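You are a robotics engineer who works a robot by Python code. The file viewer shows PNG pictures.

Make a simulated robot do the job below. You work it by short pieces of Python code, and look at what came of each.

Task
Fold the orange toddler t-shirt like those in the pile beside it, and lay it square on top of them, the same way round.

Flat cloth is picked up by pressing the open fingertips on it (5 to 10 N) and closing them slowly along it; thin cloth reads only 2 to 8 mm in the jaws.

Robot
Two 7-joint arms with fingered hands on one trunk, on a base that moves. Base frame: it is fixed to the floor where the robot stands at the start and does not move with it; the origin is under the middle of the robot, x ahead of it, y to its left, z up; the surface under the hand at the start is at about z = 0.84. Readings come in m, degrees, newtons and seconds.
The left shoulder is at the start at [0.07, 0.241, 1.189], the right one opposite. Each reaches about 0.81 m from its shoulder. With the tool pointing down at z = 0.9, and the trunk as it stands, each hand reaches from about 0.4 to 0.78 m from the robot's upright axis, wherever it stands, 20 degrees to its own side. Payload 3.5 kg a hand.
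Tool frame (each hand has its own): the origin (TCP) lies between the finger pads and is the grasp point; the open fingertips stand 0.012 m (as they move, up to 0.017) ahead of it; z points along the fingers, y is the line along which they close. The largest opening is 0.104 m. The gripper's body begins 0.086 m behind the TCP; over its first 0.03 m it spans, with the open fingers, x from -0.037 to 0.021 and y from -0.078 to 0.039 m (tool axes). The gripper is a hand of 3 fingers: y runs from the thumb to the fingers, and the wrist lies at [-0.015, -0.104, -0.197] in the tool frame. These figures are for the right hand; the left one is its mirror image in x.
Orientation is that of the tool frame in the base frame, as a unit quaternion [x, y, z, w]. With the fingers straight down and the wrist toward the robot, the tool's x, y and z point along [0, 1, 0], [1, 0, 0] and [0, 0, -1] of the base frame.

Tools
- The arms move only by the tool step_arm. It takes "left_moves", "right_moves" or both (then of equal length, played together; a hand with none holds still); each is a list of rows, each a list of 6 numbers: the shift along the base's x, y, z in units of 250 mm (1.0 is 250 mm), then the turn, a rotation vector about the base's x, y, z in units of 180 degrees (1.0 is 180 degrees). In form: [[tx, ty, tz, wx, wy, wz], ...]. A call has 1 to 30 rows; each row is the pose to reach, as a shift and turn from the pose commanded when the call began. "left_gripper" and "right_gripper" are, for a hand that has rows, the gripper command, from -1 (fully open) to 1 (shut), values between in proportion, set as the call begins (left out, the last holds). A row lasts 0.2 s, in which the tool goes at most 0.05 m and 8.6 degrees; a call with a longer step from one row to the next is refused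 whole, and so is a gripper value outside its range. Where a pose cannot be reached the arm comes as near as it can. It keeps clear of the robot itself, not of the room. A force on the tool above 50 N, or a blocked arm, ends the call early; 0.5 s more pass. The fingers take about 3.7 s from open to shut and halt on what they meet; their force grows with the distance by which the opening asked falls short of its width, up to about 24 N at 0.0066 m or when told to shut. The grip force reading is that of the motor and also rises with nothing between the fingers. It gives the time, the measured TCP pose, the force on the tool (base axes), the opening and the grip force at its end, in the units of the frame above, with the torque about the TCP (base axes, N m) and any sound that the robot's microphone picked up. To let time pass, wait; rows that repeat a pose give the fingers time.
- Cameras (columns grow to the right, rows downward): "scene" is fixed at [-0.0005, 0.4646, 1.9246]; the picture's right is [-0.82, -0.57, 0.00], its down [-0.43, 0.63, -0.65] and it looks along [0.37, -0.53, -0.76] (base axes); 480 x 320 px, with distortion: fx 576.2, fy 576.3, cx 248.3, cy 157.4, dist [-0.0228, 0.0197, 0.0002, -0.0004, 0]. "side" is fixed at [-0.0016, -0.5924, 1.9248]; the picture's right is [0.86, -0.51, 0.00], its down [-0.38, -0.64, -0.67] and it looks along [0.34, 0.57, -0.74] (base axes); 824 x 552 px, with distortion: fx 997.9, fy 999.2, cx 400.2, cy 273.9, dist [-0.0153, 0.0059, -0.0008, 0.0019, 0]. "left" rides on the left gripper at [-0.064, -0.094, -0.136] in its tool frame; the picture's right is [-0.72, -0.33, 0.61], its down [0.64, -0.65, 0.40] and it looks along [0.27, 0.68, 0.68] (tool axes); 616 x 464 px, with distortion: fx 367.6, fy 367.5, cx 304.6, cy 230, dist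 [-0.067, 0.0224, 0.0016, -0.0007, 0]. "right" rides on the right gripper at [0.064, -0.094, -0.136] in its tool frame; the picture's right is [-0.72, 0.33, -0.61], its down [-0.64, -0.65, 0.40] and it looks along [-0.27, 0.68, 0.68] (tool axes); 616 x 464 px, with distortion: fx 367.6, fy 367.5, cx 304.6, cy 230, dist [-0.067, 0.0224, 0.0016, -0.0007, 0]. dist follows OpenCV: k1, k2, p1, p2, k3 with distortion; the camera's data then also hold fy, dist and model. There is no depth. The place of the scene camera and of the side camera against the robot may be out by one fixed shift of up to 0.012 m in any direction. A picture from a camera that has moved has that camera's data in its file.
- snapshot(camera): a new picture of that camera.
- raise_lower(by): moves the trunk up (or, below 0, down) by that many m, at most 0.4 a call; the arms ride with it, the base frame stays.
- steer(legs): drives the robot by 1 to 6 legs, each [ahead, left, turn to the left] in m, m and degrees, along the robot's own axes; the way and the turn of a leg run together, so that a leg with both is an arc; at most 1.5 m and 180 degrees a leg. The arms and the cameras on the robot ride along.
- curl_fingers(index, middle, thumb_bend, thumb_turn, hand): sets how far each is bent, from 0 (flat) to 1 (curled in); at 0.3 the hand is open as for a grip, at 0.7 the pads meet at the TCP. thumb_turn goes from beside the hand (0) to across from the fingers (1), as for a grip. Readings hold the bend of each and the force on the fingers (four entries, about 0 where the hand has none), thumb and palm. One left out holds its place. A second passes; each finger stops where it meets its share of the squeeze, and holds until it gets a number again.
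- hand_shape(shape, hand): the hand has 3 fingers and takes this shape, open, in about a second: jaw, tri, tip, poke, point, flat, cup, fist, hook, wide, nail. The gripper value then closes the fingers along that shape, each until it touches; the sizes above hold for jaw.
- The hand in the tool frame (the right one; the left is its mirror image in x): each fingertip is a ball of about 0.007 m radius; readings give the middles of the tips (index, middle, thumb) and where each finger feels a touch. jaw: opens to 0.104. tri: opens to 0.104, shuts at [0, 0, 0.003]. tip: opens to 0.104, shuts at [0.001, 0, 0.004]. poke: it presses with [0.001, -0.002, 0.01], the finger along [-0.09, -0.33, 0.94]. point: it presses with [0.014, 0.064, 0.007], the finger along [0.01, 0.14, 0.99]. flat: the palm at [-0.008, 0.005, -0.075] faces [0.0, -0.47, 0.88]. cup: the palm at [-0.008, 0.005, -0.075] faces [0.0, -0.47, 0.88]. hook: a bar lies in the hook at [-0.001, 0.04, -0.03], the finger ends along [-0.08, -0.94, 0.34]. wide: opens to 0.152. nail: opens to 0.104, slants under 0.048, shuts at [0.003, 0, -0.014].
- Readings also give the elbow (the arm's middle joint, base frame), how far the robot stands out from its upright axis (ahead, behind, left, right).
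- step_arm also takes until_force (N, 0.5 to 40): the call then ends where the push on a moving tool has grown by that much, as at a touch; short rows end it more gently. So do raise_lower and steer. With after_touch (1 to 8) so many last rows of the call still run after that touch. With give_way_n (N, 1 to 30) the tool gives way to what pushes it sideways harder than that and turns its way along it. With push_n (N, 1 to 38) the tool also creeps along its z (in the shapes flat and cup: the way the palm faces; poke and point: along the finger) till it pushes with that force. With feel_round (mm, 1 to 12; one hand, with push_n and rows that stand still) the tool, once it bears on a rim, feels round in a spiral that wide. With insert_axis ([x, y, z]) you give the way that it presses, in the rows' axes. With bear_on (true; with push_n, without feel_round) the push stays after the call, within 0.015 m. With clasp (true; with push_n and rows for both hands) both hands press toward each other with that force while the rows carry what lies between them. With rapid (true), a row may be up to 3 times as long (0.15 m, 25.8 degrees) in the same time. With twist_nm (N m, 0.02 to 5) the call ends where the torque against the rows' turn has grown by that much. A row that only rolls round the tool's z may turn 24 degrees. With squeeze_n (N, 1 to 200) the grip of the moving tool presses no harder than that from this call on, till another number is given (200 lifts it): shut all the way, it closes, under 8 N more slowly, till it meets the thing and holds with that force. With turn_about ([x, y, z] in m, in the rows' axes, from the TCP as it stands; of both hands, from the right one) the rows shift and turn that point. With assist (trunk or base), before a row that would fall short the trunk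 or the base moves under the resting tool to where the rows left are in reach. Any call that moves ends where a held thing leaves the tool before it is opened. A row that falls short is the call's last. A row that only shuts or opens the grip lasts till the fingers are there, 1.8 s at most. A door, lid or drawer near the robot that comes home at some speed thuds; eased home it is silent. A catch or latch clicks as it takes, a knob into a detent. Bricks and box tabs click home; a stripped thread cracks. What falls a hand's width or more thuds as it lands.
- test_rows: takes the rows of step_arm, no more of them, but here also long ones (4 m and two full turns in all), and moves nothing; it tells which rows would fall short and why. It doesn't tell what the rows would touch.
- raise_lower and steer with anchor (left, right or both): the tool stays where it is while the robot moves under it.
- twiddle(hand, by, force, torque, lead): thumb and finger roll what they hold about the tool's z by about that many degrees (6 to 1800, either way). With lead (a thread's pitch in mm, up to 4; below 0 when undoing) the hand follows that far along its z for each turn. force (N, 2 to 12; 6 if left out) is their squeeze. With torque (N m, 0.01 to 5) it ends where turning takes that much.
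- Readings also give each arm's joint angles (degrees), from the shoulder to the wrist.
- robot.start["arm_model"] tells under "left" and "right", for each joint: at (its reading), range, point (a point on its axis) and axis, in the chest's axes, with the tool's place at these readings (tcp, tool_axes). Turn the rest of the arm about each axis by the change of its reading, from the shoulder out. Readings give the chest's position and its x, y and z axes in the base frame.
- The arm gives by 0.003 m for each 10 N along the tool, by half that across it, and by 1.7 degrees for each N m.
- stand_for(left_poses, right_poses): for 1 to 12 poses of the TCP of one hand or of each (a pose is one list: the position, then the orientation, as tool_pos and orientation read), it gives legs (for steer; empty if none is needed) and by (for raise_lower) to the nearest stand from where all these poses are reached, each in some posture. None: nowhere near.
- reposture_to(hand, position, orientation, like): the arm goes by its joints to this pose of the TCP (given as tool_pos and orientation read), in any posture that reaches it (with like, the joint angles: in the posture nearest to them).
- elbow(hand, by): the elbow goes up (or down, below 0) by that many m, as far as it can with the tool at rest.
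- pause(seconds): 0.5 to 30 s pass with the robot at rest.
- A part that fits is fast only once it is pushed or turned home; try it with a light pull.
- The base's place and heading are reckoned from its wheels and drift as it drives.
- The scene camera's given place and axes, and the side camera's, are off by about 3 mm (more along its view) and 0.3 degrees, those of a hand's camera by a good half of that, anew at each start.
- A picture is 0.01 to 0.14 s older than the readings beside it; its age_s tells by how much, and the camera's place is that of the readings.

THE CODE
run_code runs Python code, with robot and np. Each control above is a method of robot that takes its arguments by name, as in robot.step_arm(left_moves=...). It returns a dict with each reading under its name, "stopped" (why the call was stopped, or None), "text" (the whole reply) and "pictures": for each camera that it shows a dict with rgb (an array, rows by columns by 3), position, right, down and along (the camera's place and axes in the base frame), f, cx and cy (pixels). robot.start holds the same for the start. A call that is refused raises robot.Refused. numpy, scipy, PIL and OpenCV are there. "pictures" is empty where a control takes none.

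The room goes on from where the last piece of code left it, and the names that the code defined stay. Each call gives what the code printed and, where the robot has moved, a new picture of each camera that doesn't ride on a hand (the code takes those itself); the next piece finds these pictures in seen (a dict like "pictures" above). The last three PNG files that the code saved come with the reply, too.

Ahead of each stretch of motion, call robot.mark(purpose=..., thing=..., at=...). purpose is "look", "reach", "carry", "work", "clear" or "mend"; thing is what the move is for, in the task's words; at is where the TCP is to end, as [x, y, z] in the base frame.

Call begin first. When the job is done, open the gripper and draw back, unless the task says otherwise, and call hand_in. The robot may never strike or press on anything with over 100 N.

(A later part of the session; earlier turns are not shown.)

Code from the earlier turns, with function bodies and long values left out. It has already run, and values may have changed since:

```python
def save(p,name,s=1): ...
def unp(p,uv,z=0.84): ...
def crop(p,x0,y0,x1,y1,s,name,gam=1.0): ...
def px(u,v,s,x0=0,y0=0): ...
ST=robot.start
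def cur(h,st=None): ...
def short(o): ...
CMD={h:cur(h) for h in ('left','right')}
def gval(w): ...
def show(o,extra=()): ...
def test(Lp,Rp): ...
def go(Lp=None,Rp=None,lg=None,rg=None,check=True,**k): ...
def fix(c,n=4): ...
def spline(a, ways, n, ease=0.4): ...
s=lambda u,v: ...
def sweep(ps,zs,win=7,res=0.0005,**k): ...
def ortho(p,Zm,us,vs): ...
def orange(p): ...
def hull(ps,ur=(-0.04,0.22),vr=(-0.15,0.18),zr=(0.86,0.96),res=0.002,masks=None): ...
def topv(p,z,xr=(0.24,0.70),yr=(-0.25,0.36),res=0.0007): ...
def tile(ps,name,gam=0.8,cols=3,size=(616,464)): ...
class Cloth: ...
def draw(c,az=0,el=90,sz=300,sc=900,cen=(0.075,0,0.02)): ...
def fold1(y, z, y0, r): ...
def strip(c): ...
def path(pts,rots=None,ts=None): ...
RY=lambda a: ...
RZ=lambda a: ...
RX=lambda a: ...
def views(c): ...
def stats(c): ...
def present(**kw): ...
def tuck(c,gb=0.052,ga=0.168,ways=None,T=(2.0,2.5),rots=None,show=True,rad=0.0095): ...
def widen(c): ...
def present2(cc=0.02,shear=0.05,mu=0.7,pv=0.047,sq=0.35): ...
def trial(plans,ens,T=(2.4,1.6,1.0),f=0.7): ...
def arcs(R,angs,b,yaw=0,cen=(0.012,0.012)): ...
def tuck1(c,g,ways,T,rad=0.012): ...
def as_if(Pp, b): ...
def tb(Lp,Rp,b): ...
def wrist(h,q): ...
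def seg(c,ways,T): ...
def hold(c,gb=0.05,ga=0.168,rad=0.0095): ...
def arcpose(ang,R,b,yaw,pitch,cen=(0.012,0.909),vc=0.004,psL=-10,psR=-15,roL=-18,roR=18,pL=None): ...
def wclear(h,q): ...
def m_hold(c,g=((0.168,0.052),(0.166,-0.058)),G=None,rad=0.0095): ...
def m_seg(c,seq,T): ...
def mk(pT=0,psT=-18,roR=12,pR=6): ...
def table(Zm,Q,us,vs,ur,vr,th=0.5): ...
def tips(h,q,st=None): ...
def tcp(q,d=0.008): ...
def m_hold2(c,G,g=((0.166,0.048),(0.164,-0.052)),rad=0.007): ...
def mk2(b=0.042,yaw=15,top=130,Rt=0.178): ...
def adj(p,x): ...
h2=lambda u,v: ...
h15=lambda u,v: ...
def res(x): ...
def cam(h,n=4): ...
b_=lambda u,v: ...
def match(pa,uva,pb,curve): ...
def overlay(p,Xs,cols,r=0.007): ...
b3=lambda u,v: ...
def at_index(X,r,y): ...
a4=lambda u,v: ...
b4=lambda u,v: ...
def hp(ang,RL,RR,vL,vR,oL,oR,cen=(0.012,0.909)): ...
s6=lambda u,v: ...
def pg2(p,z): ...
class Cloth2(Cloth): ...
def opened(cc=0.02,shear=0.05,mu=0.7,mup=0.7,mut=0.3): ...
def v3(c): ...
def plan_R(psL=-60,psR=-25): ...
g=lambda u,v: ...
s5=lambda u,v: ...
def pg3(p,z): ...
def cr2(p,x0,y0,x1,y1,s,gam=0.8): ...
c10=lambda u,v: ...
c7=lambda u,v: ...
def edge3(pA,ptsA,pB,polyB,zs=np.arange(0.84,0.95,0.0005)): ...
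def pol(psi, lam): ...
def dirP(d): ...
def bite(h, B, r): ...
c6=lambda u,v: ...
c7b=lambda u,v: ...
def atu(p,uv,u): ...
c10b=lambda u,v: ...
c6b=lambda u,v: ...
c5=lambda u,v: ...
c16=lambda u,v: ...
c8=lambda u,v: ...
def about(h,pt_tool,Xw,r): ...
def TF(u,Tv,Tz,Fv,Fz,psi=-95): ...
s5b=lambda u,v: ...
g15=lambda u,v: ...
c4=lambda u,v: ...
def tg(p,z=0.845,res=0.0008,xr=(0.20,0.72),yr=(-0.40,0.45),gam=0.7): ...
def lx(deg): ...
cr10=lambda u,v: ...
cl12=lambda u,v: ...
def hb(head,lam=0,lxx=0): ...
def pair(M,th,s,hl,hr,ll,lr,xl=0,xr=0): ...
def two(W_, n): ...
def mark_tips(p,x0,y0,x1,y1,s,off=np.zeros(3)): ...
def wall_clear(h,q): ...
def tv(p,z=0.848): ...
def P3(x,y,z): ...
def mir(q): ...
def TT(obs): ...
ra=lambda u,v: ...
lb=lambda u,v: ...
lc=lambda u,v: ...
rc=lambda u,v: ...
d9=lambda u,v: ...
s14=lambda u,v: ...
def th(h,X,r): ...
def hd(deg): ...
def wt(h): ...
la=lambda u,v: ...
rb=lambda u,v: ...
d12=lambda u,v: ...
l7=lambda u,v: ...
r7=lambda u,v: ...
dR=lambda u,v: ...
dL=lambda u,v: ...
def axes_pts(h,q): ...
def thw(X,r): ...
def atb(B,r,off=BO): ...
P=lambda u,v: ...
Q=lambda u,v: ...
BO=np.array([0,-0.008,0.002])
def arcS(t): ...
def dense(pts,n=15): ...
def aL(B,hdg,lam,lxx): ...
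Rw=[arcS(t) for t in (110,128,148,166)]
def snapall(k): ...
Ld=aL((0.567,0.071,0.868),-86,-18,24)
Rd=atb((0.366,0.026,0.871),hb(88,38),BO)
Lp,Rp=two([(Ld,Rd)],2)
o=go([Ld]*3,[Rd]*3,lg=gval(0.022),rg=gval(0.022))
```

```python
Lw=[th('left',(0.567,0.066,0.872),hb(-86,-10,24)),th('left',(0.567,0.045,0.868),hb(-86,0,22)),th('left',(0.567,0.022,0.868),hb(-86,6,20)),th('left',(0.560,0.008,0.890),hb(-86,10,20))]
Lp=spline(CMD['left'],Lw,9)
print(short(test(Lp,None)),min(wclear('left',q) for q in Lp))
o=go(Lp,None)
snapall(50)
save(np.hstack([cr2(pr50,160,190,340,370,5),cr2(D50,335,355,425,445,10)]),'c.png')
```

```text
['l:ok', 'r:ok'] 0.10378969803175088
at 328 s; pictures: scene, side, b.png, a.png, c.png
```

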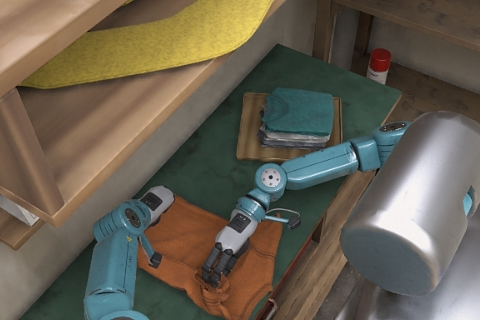

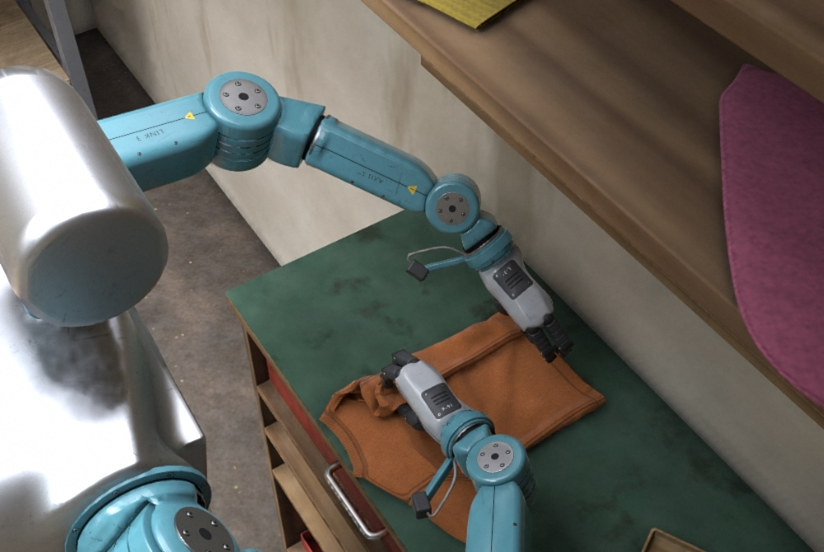

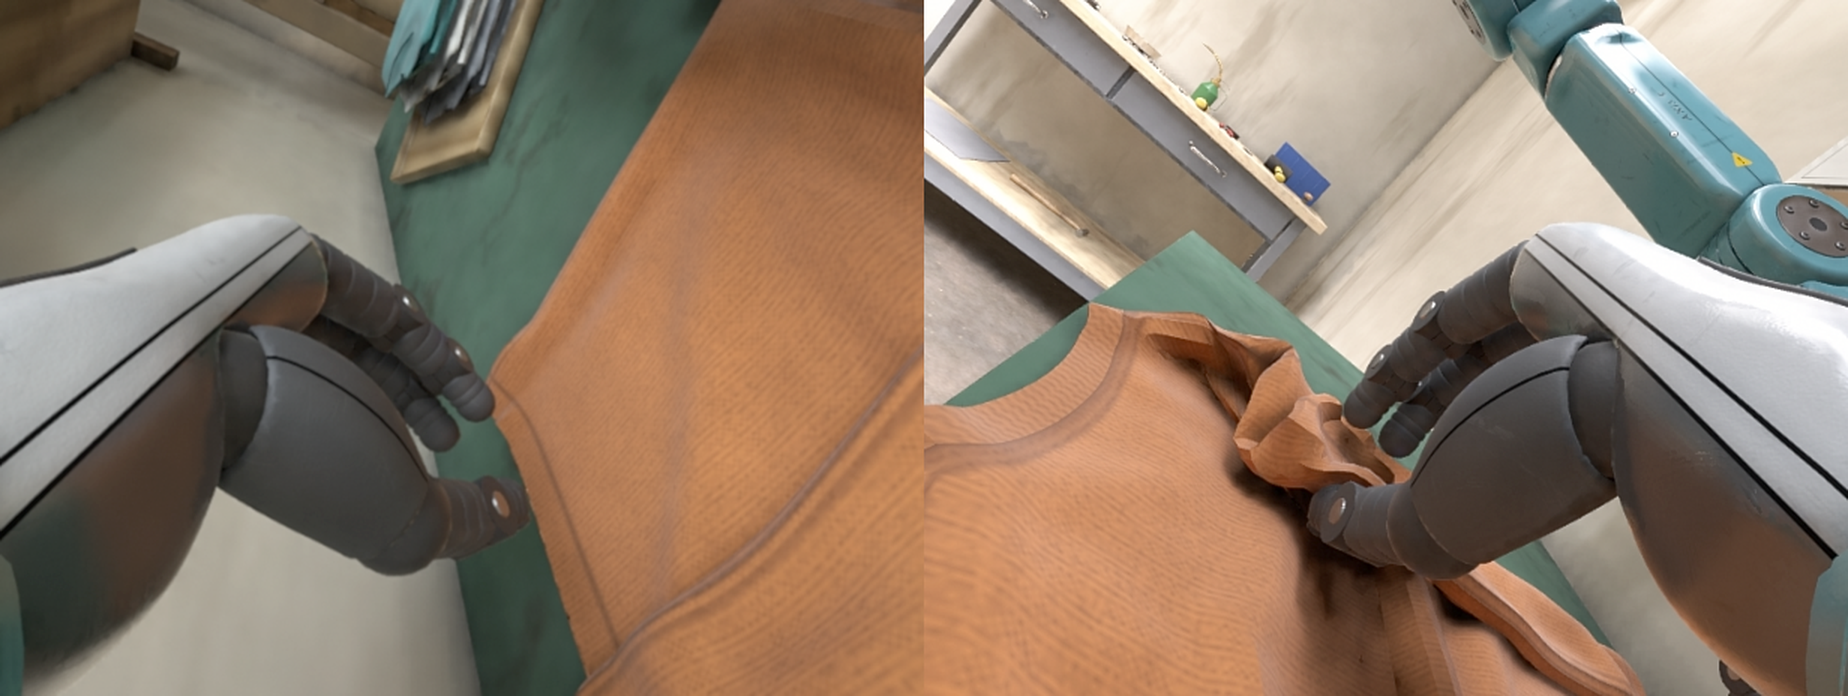

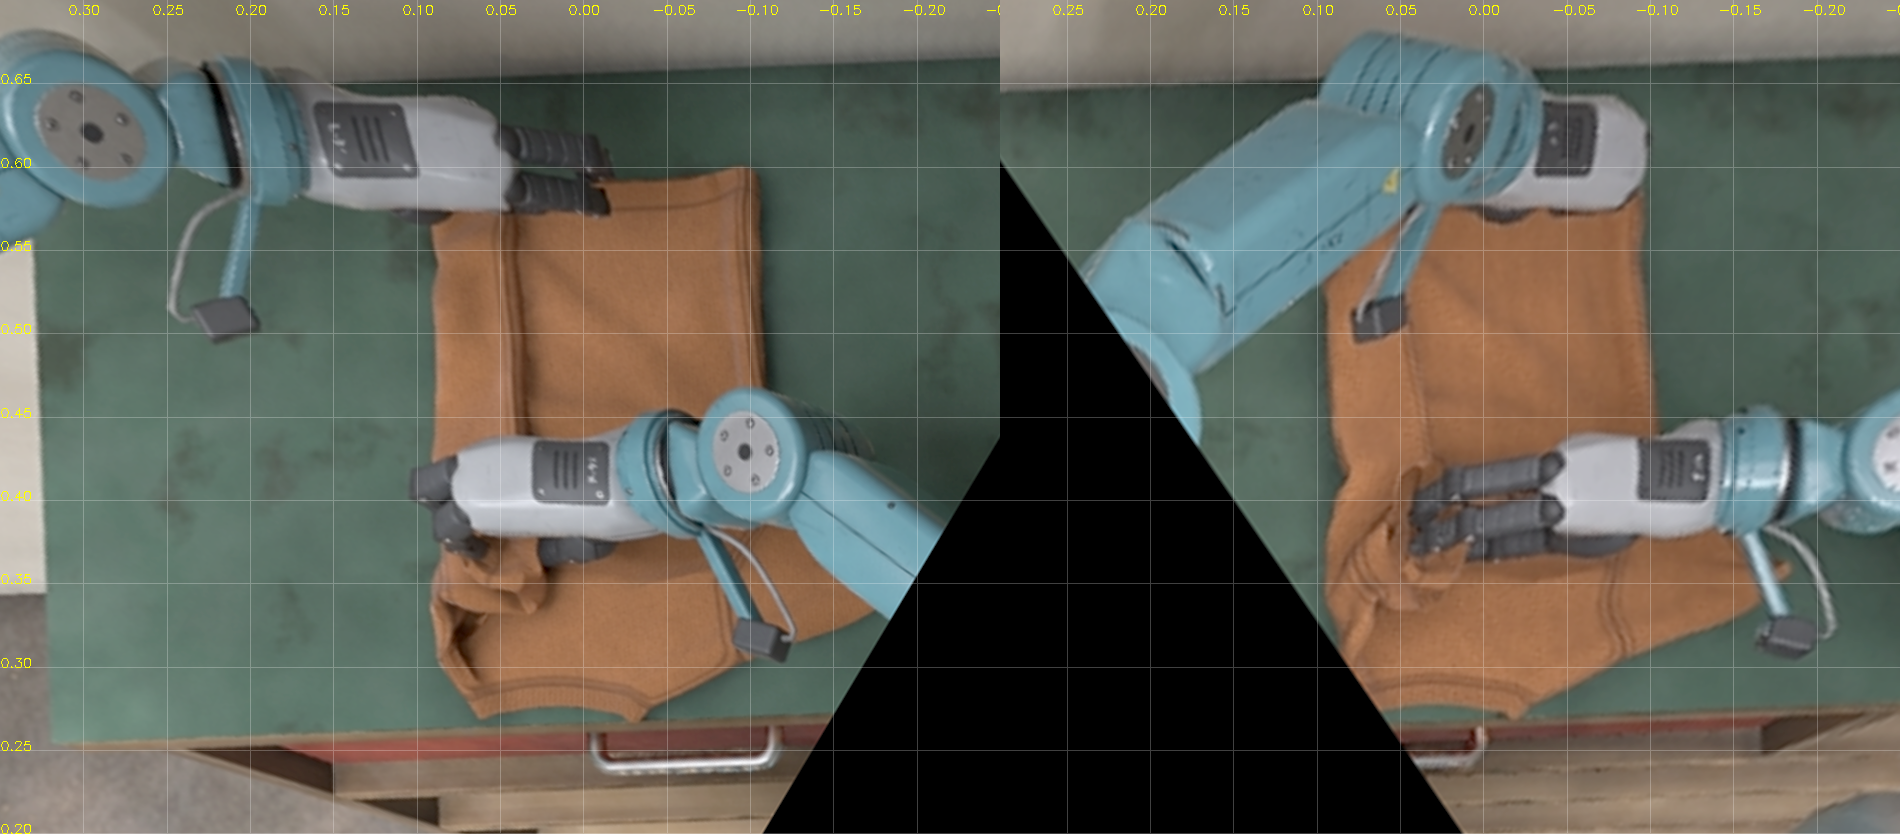

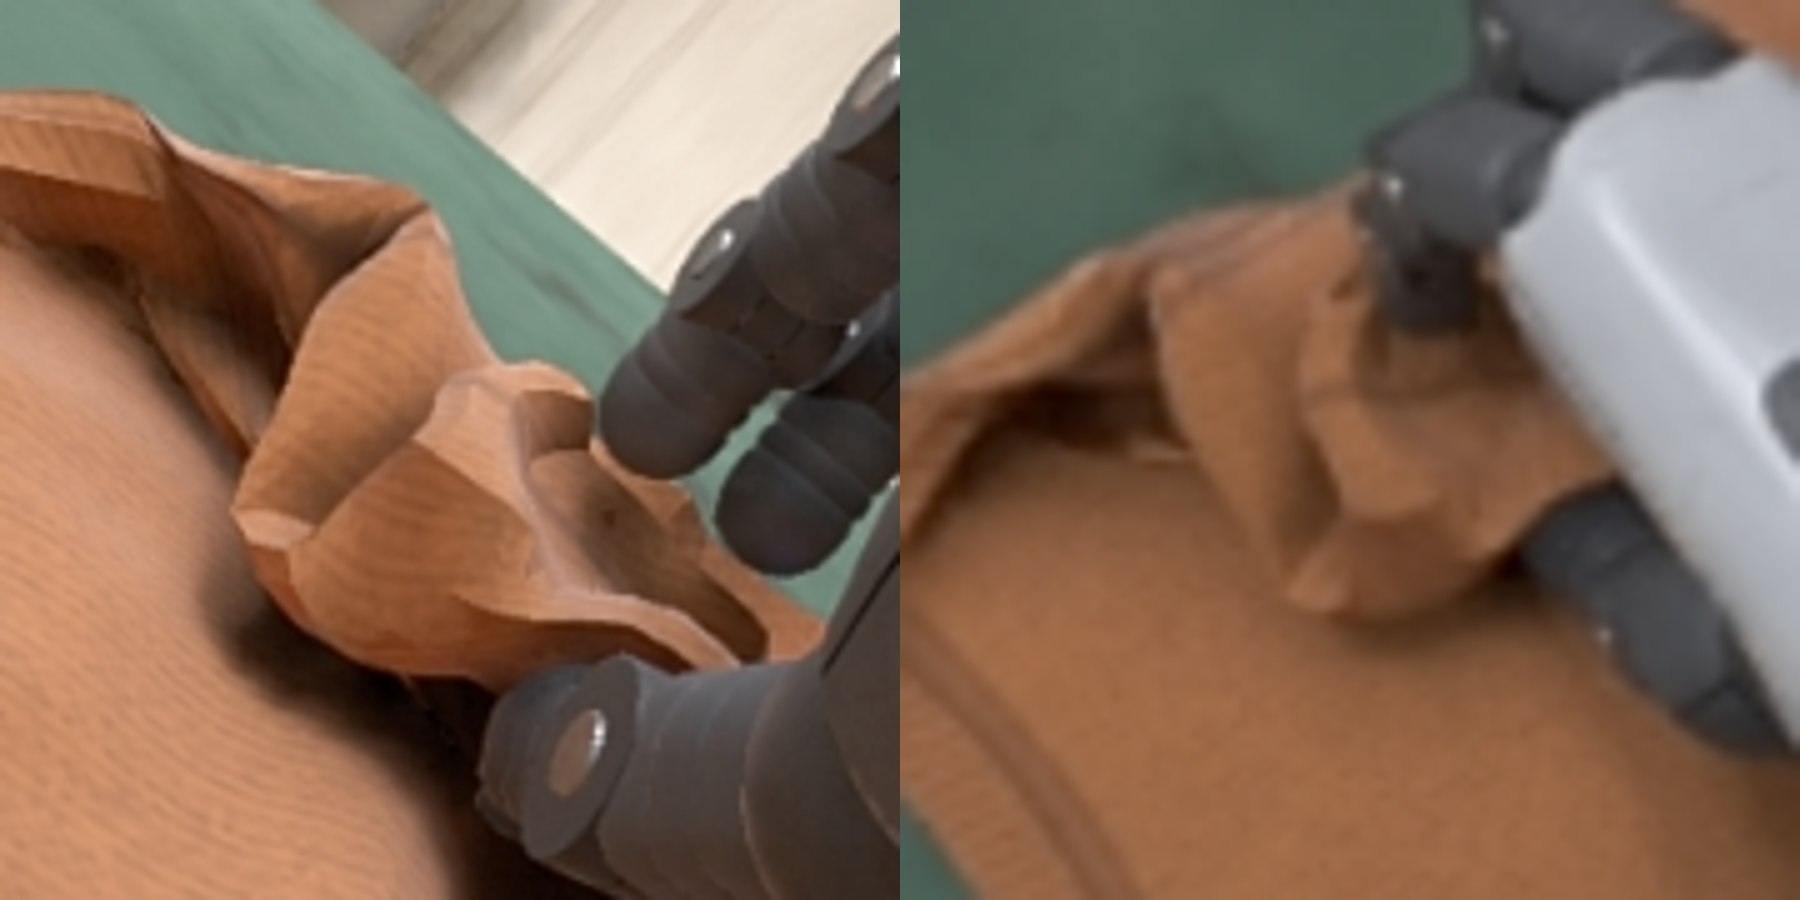

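```python
CMD['left']=cur('left'); CMD['right']=cur('right')
rRh=hb(80,35,15); rLs=hb(-88,33,0)
Rw=[(P3(0.367,-0.005,0.884),hb(88,38)),(P3(0.39,-0.07,0.90),hb(86,37,3)),(P3(0.47,-0.13,0.90),hb(83,36,9)),(P3(0.535,-0.14,0.888),hb(81,35,13)),(P3(0.555,-0.125,0.878),rRh)]
Lw=[(P3(0.55,0.02,0.905),hb(-86,12,18)),(P3(0.51,0.07,0.915),hb(-86,20,13)),(P3(0.44,0.11,0.915),hb(-87,27,7)),(P3(0.385,0.115,0.908),hb(-88,31,2)),(P3(0.368,0.10,0.905),rLs)]
Lp,Rp=two(list(zip(Lw,Rw)),15)
print(short(test(Lp,Rp)),min(wclear('left',q) for q in Lp),min(wclear('right',q) for q in Rp))
robot.mark(purpose='reach',thing='left cuff of the orange t-shirt',at=[0.365,0.05,0.885])
o=go(Lp,Rp,lg=gval(0.03),rg=gval(0.045)); show(o); print(wt('left'),wt('right'))
snapall(51)
save(np.hstack([cr2(S51,170,255,250,320,11)[:715],cr2(D51,330,365,420,430,11)]),'c.png')
```

```text
['l:ok', 'r:ok'] 0.0993259094458917 0.1878046516458029
t 331.7 stopped None
left [0.3675, 0.1003, 0.9057] F [-1.2, 0.4, -2.4] open 0.03 gf 0.2 ff [0.0, 0.0, 0.1, 0.1, 0.1, 0.1] tips [[-0.0052, 0.022, 0.0039], [0.0115, 0.022, 0.0041], [-0.0014, -0.0228, 0.0023]]
right [0.5547, -0.1245, 0.8783] F [0.2, 0.3, 0.5] open 0.0432 gf 0.1 ff [0.0, 0.0, 0.0, 0.0, 0.0, 0.1] tips [[0.0059, 0.0301, 0.0041], [-0.011, 0.0289, 0.0036], [-0.0001, -0.03, 0.0024]]
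[array([0.3631, 0.0796, 0.9145]), array([0.3798, 0.0801, 0.9144]), array([0.3655, 0.118 , 0.8913])] [array([ 0.5499, -0.0969,  0.8915]), array([ 0.5658, -0.101 ,  0.8955]), array([ 0.556 , -0.1473,  0.8587])]
at 332 s; pictures: scene, side, b.png, a.png, c.png
```

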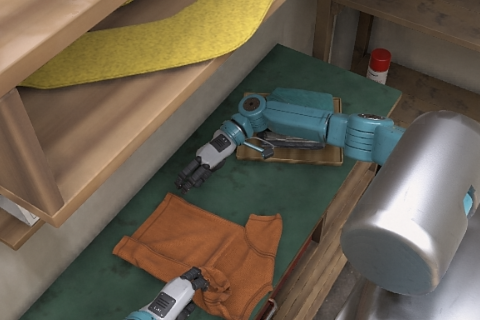

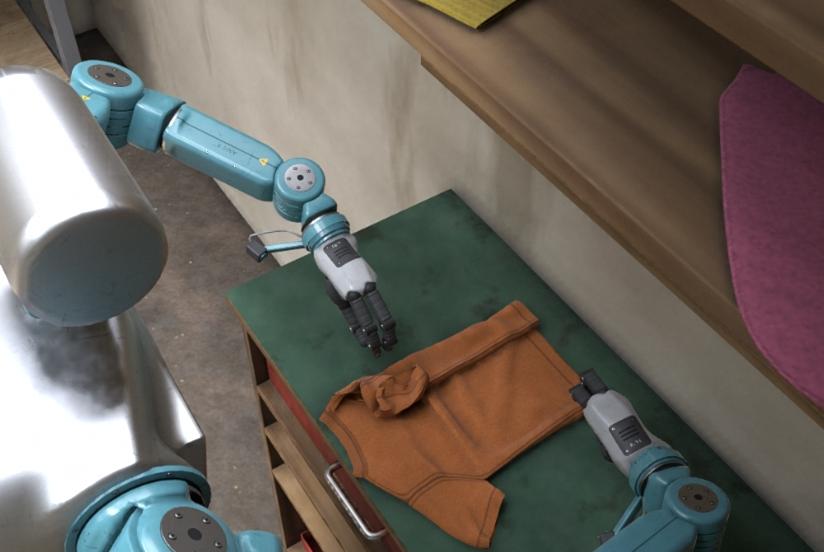

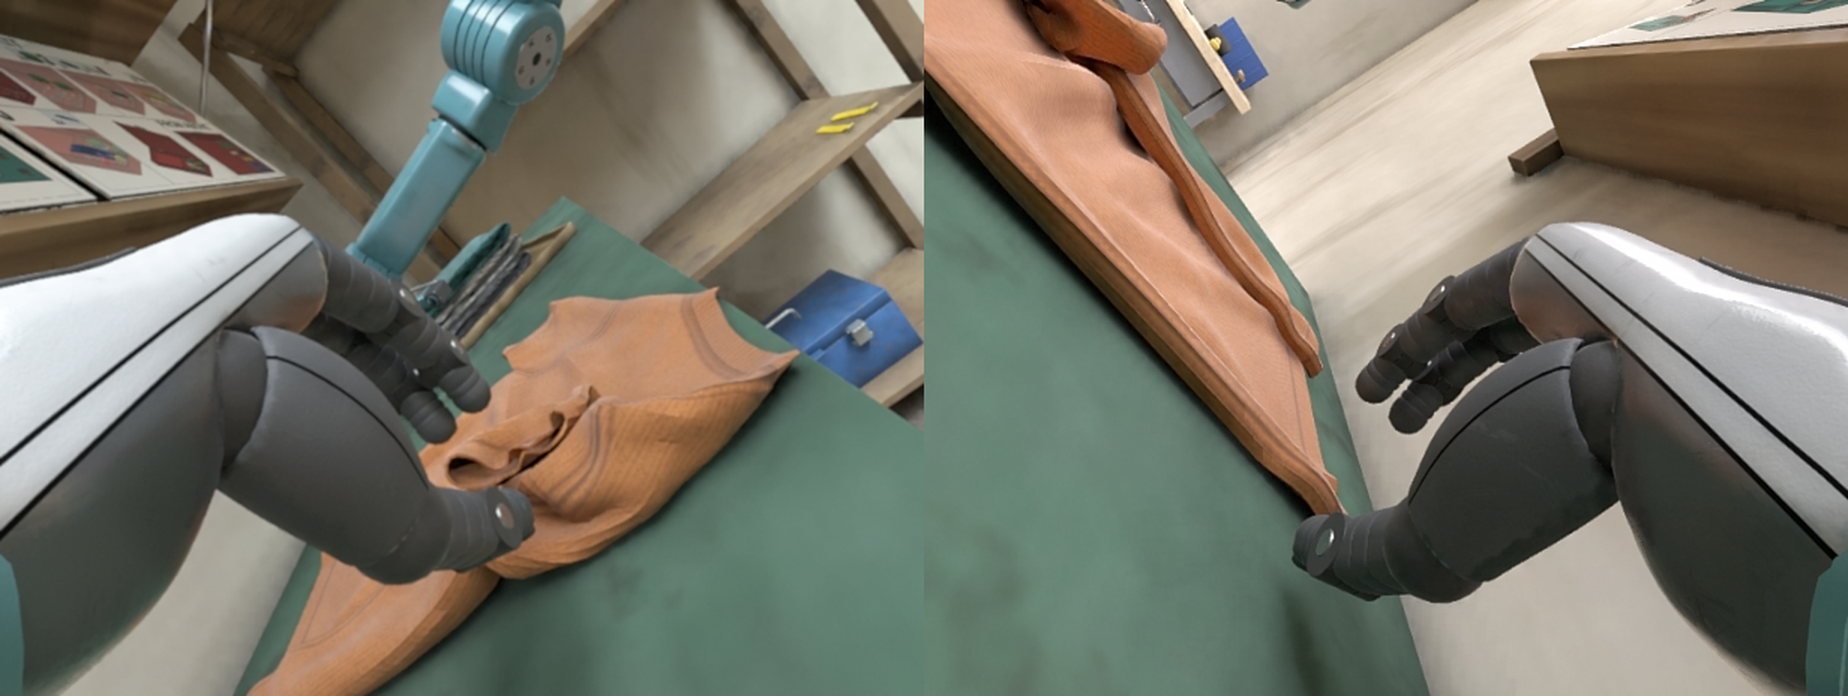

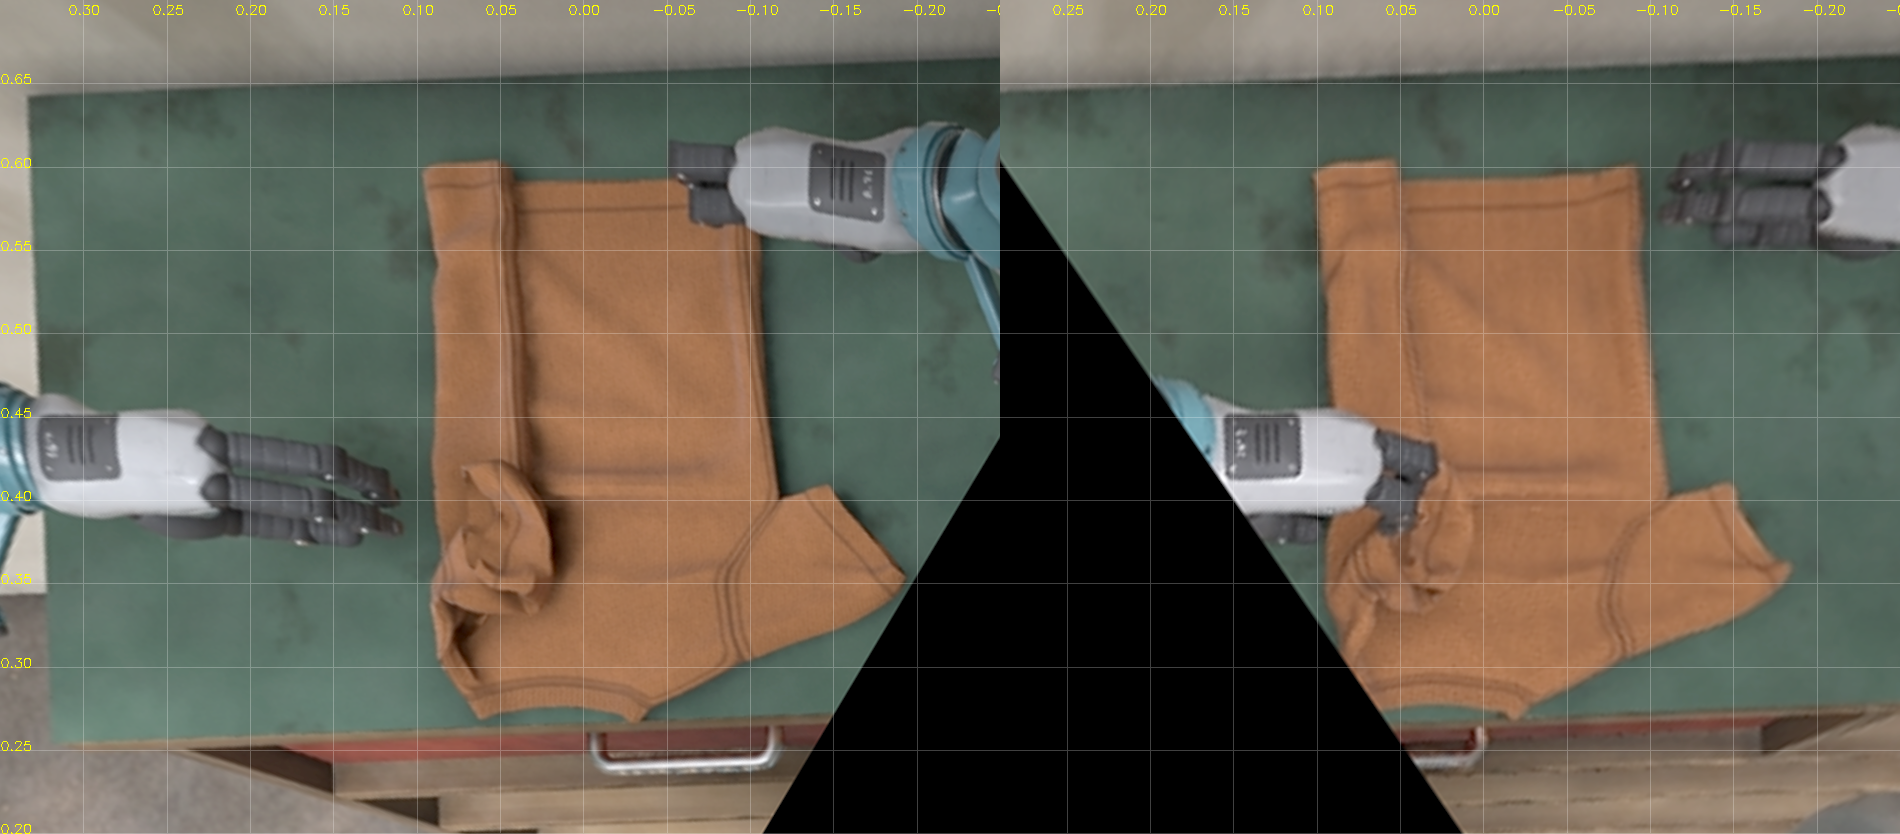

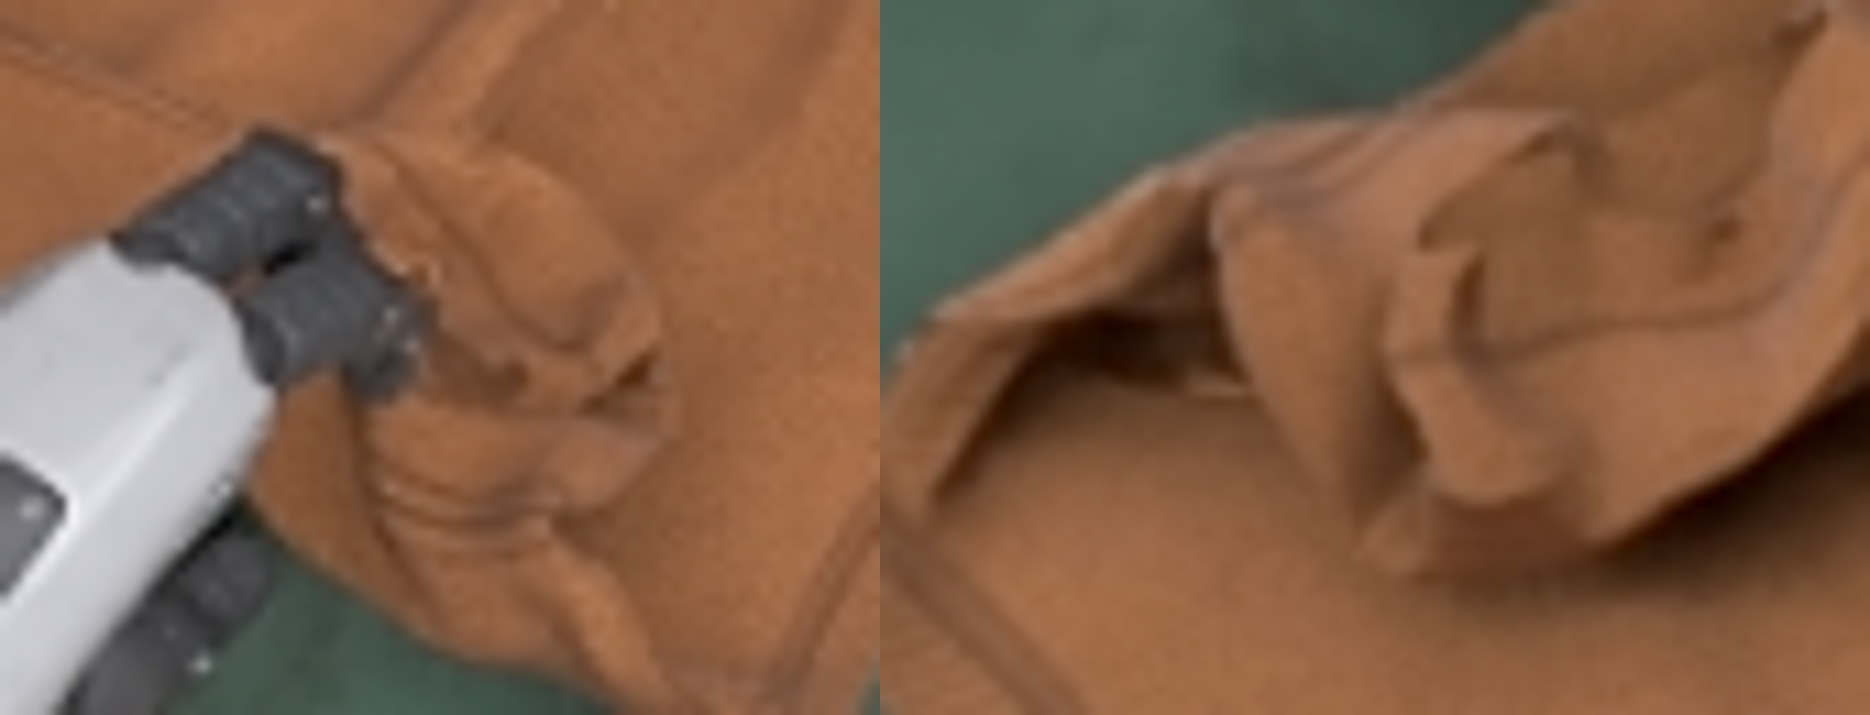

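```python
crop(pl51,270,230,450,380,9,'a.png',0.75)
save(cr2(D51,330,345,450,430,14),'c.png')
save(cr2(S51,170,255,250,320,18),'b.png')
```

```text
at 332 s; pictures: a.png, c.png, b.png
```

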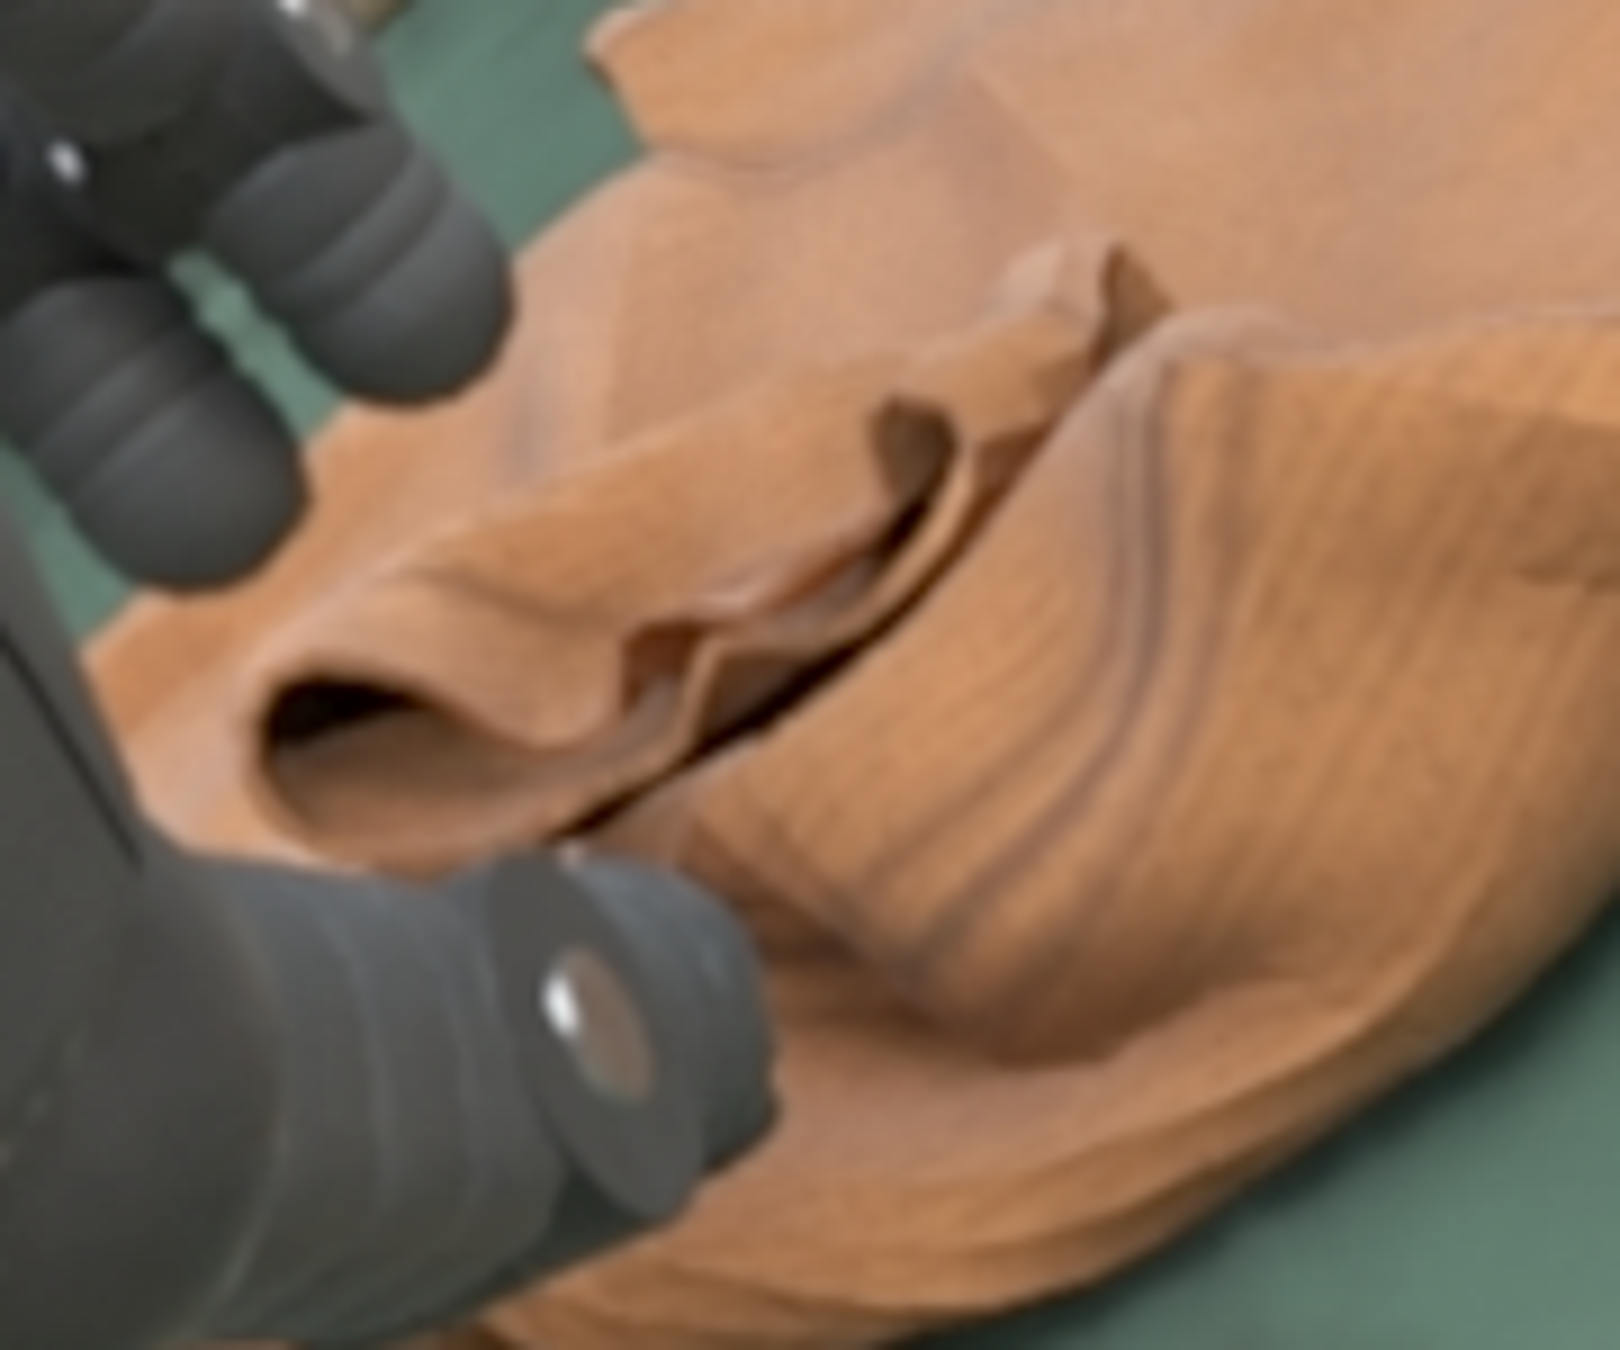

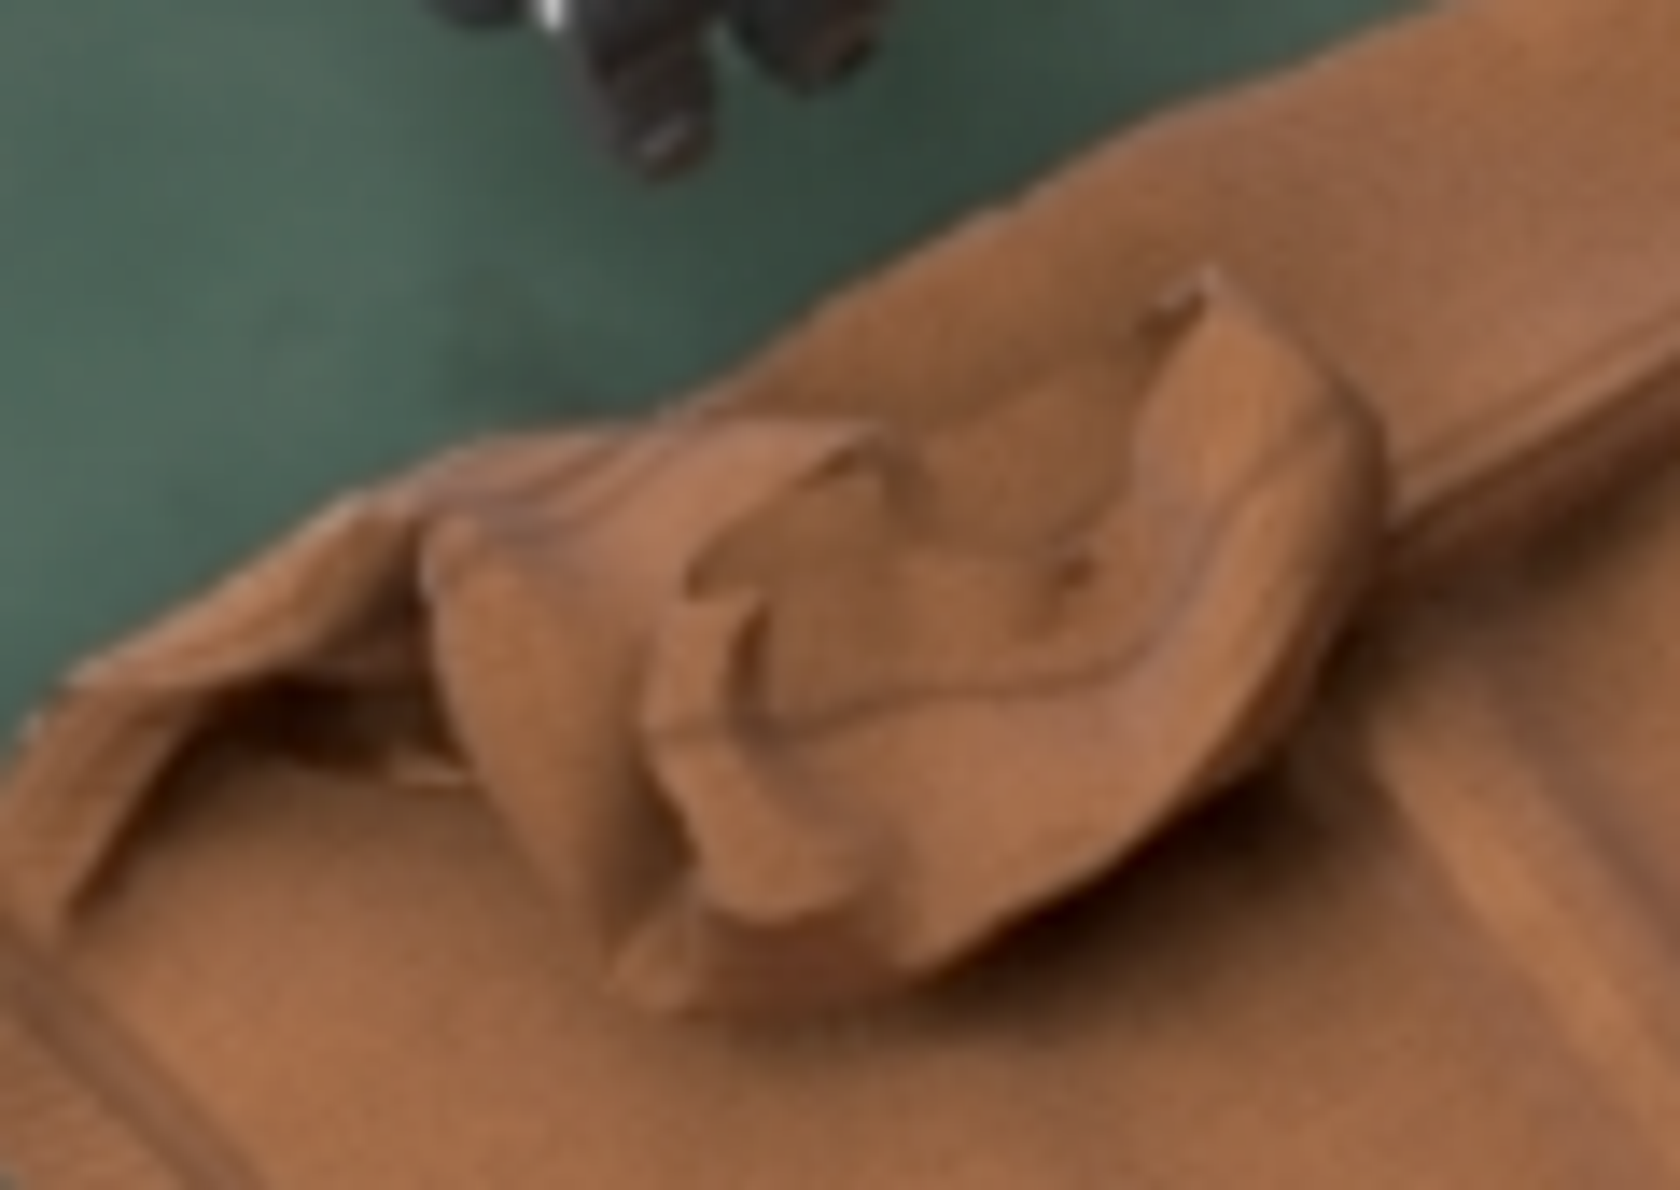

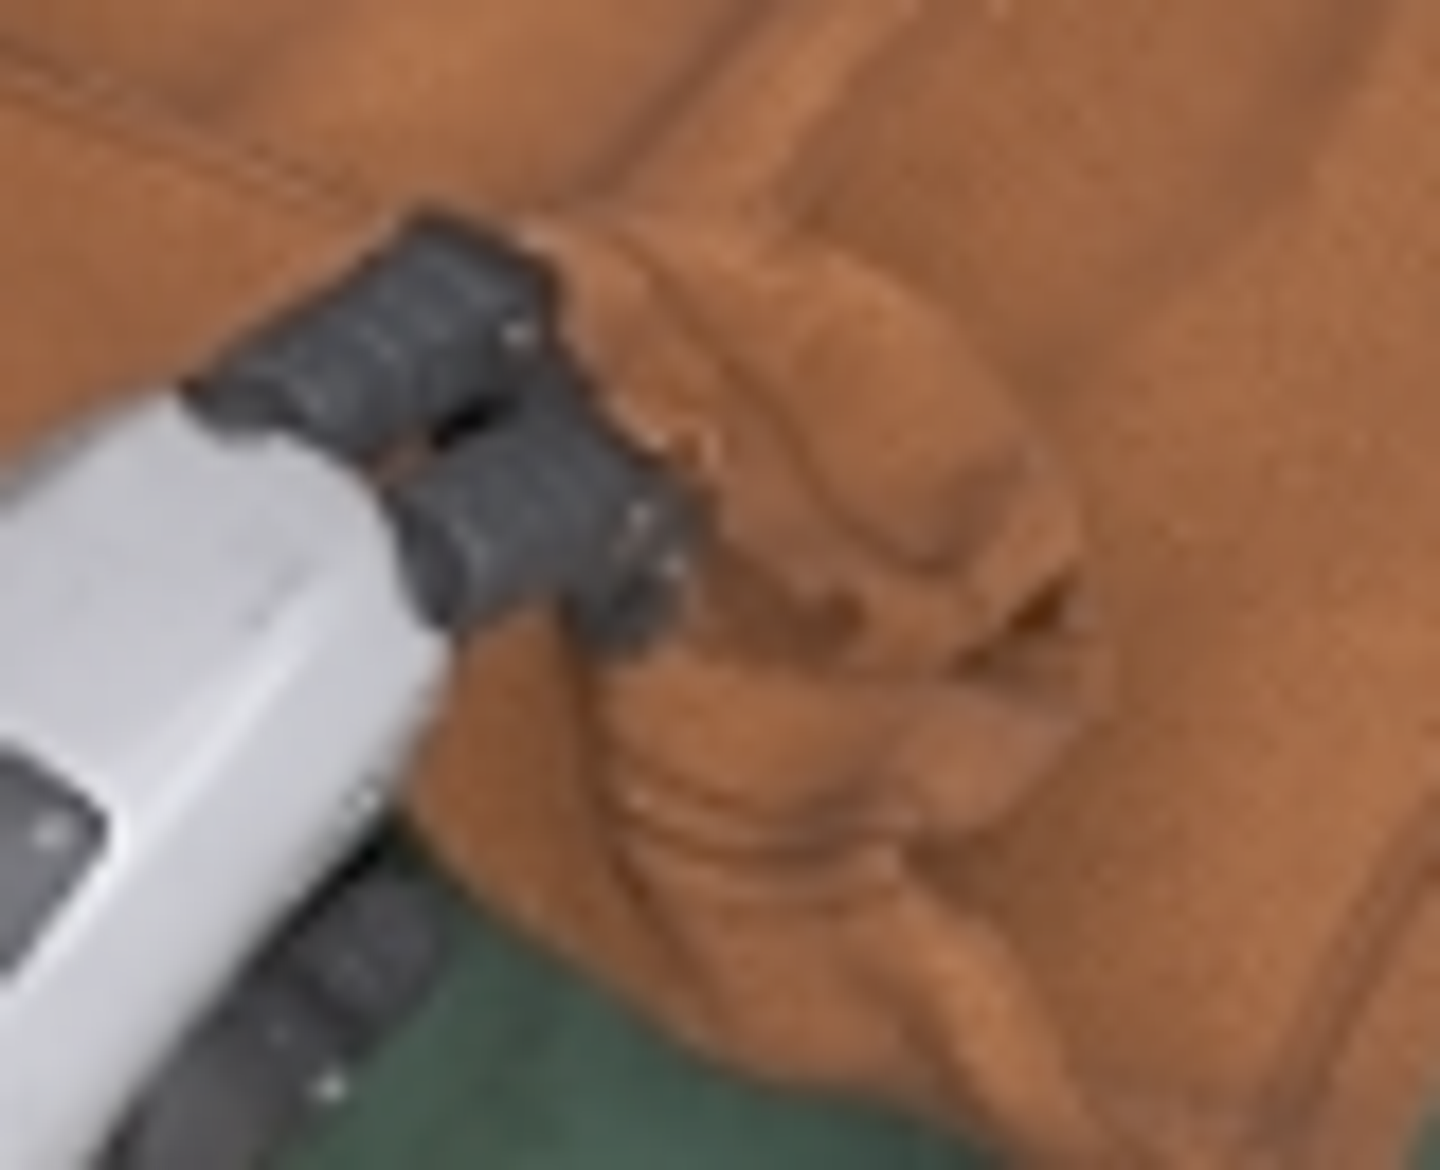

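```python
P=lambda u,v: px(u,v,9,270,230); Q=lambda u,v: px(u,v,14,330,345); Sx=lambda u,v: px(u,v,18,170,255)
print('tip top',TT([(pl51,P(900,400)),(D51,Q(740,600))]), TT([(pl51,P(900,400)),(S51,Sx(850,600))]))
print('tip lower',TT([(pl51,P(960,440)),(D51,Q(690,585))]))
print('kink low layer',TT([(pl51,P(715,645)),(D51,Q(870,430))]))
print('kink top layer',TT([(pl51,P(635,635)),(D51,Q(890,460))]),TT([(pl51,P(635,635)),(S51,Sx(700,450))]))
print('lower corner',TT([(pl51,P(275,685)),(D51,Q(1210,275))]))
print('dip top layer',TT([(pl51,P(560,750)),(D51,Q(1075,575))]))
print('sh kink',TT([(pl51,P(1200,320)),(D51,Q(440,530))]),TT([(pl51,P(1200,320)),(S51,Sx(900,830))]))
print('seam top',TT([(pl51,P(1115,245)),(D51,Q(720,910))]),TT([(pl51,P(1115,245)),(S51,Sx(1070,580))]))
print('ridge',TT([(pl51,P(720,780)),(S51,Sx(620,680))]))
print('valley',TT([(pl51,P(920,975)),(S51,Sx(630,800))]))
```

```text
tip top (array([0.3537, 0.0488, 0.8769]), array([0.0015, 0.0015])) (array([0.3537, 0.0508, 0.8777]), array([0.002, 0.002]))
tip lower (array([0.3513, 0.0541, 0.8744]), array([0.0016, 0.0016]))
kink low layer (array([0.3728, 0.0591, 0.876 ]), array([0.0024, 0.0024]))
kink top layer (array([0.3751, 0.0555, 0.8776]), array([0.0004, 0.0004])) (array([0.3815, 0.0432, 0.8723]), array([0.001, 0.001]))
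lower corner (array([0.403 , 0.0489, 0.8898]), array([0.0028, 0.0028]))
dip top layer (array([0.3889, 0.0429, 0.8676]), array([0.0026, 0.0026]))
sh kink (array([0.3324, 0.0687, 0.878 ]), array([0.0028, 0.0028])) (array([0.3319, 0.0706, 0.8788]), array([0.0026, 0.0026]))
seam top (array([0.3392, 0.0271, 0.8664]), array([0.0009, 0.0009])) (array([0.3388, 0.0314, 0.8683]), array([0.0014, 0.0014]))
ridge (array([0.3723, 0.0713, 0.8733]), array([0.0001, 0.0001]))
valley (array([0.3695, 0.0762, 0.8565]), array([0.0008, 0.0008]))
at 332 s; pictures: none, as the robot has not moved
```

```python
CMD['left']=cur('left')
W=[th('left',X,rLs) for X in [(0.370,0.090,0.886),(0.371,0.072,0.876),(0.371,0.066,0.8675),(0.370,0.055,0.8655),(0.367,0.043,0.866)]]
Lp=spline(CMD['left'],W,11)
print([np.round(p+r.apply(ST['left_fingertips'][2]),3) for p,r in Lp])
o=go(Lp,None); show(o); print(wt('left'))
snapall(52)
save(np.hstack([cr2(pl52,250,220,430,400,5),cr2(D52,335,345,425,435,10)]),'c.png')
```

```text
[array([0.366, 0.113, 0.891]), array([0.368, 0.107, 0.889]), array([0.369, 0.099, 0.888]), array([0.37 , 0.091, 0.886]), array([0.371, 0.082, 0.883]), array([0.371, 0.074, 0.878]), array([0.371, 0.069, 0.871]), array([0.371, 0.063, 0.866]), array([0.37 , 0.055, 0.866]), array([0.368, 0.048, 0.866]), array([0.367, 0.043, 0.866])]
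t 334.1 stopped None
left [0.3697, 0.0251, 0.8799] F [-1.2, 0.1, -2.5] open 0.03 gf 0.1 ff [0.0, 0.0, 0.1, 0.0, 0.0, 0.0] tips [[-0.0052, 0.022, 0.0039], [0.0115, 0.022, 0.0041], [-0.0014, -0.0228, 0.0023]]
right [0.5546, -0.1246, 0.8779] F [0.0, 0.3, 0.9] open 0.0432 gf 0.0 ff [0.0, 0.0, 0.1, 0.0, 0.0, 0.0] tips [[0.0059, 0.0301, 0.0041], [-0.011, 0.0289, 0.0036], [-0.0001, -0.03, 0.0024]]
[array([0.3651, 0.0044, 0.8886]), array([0.3818, 0.0047, 0.8884]), array([0.3678, 0.0429, 0.8656])]
at 334 s; pictures: scene, side, b.png, a.png, c.png
```

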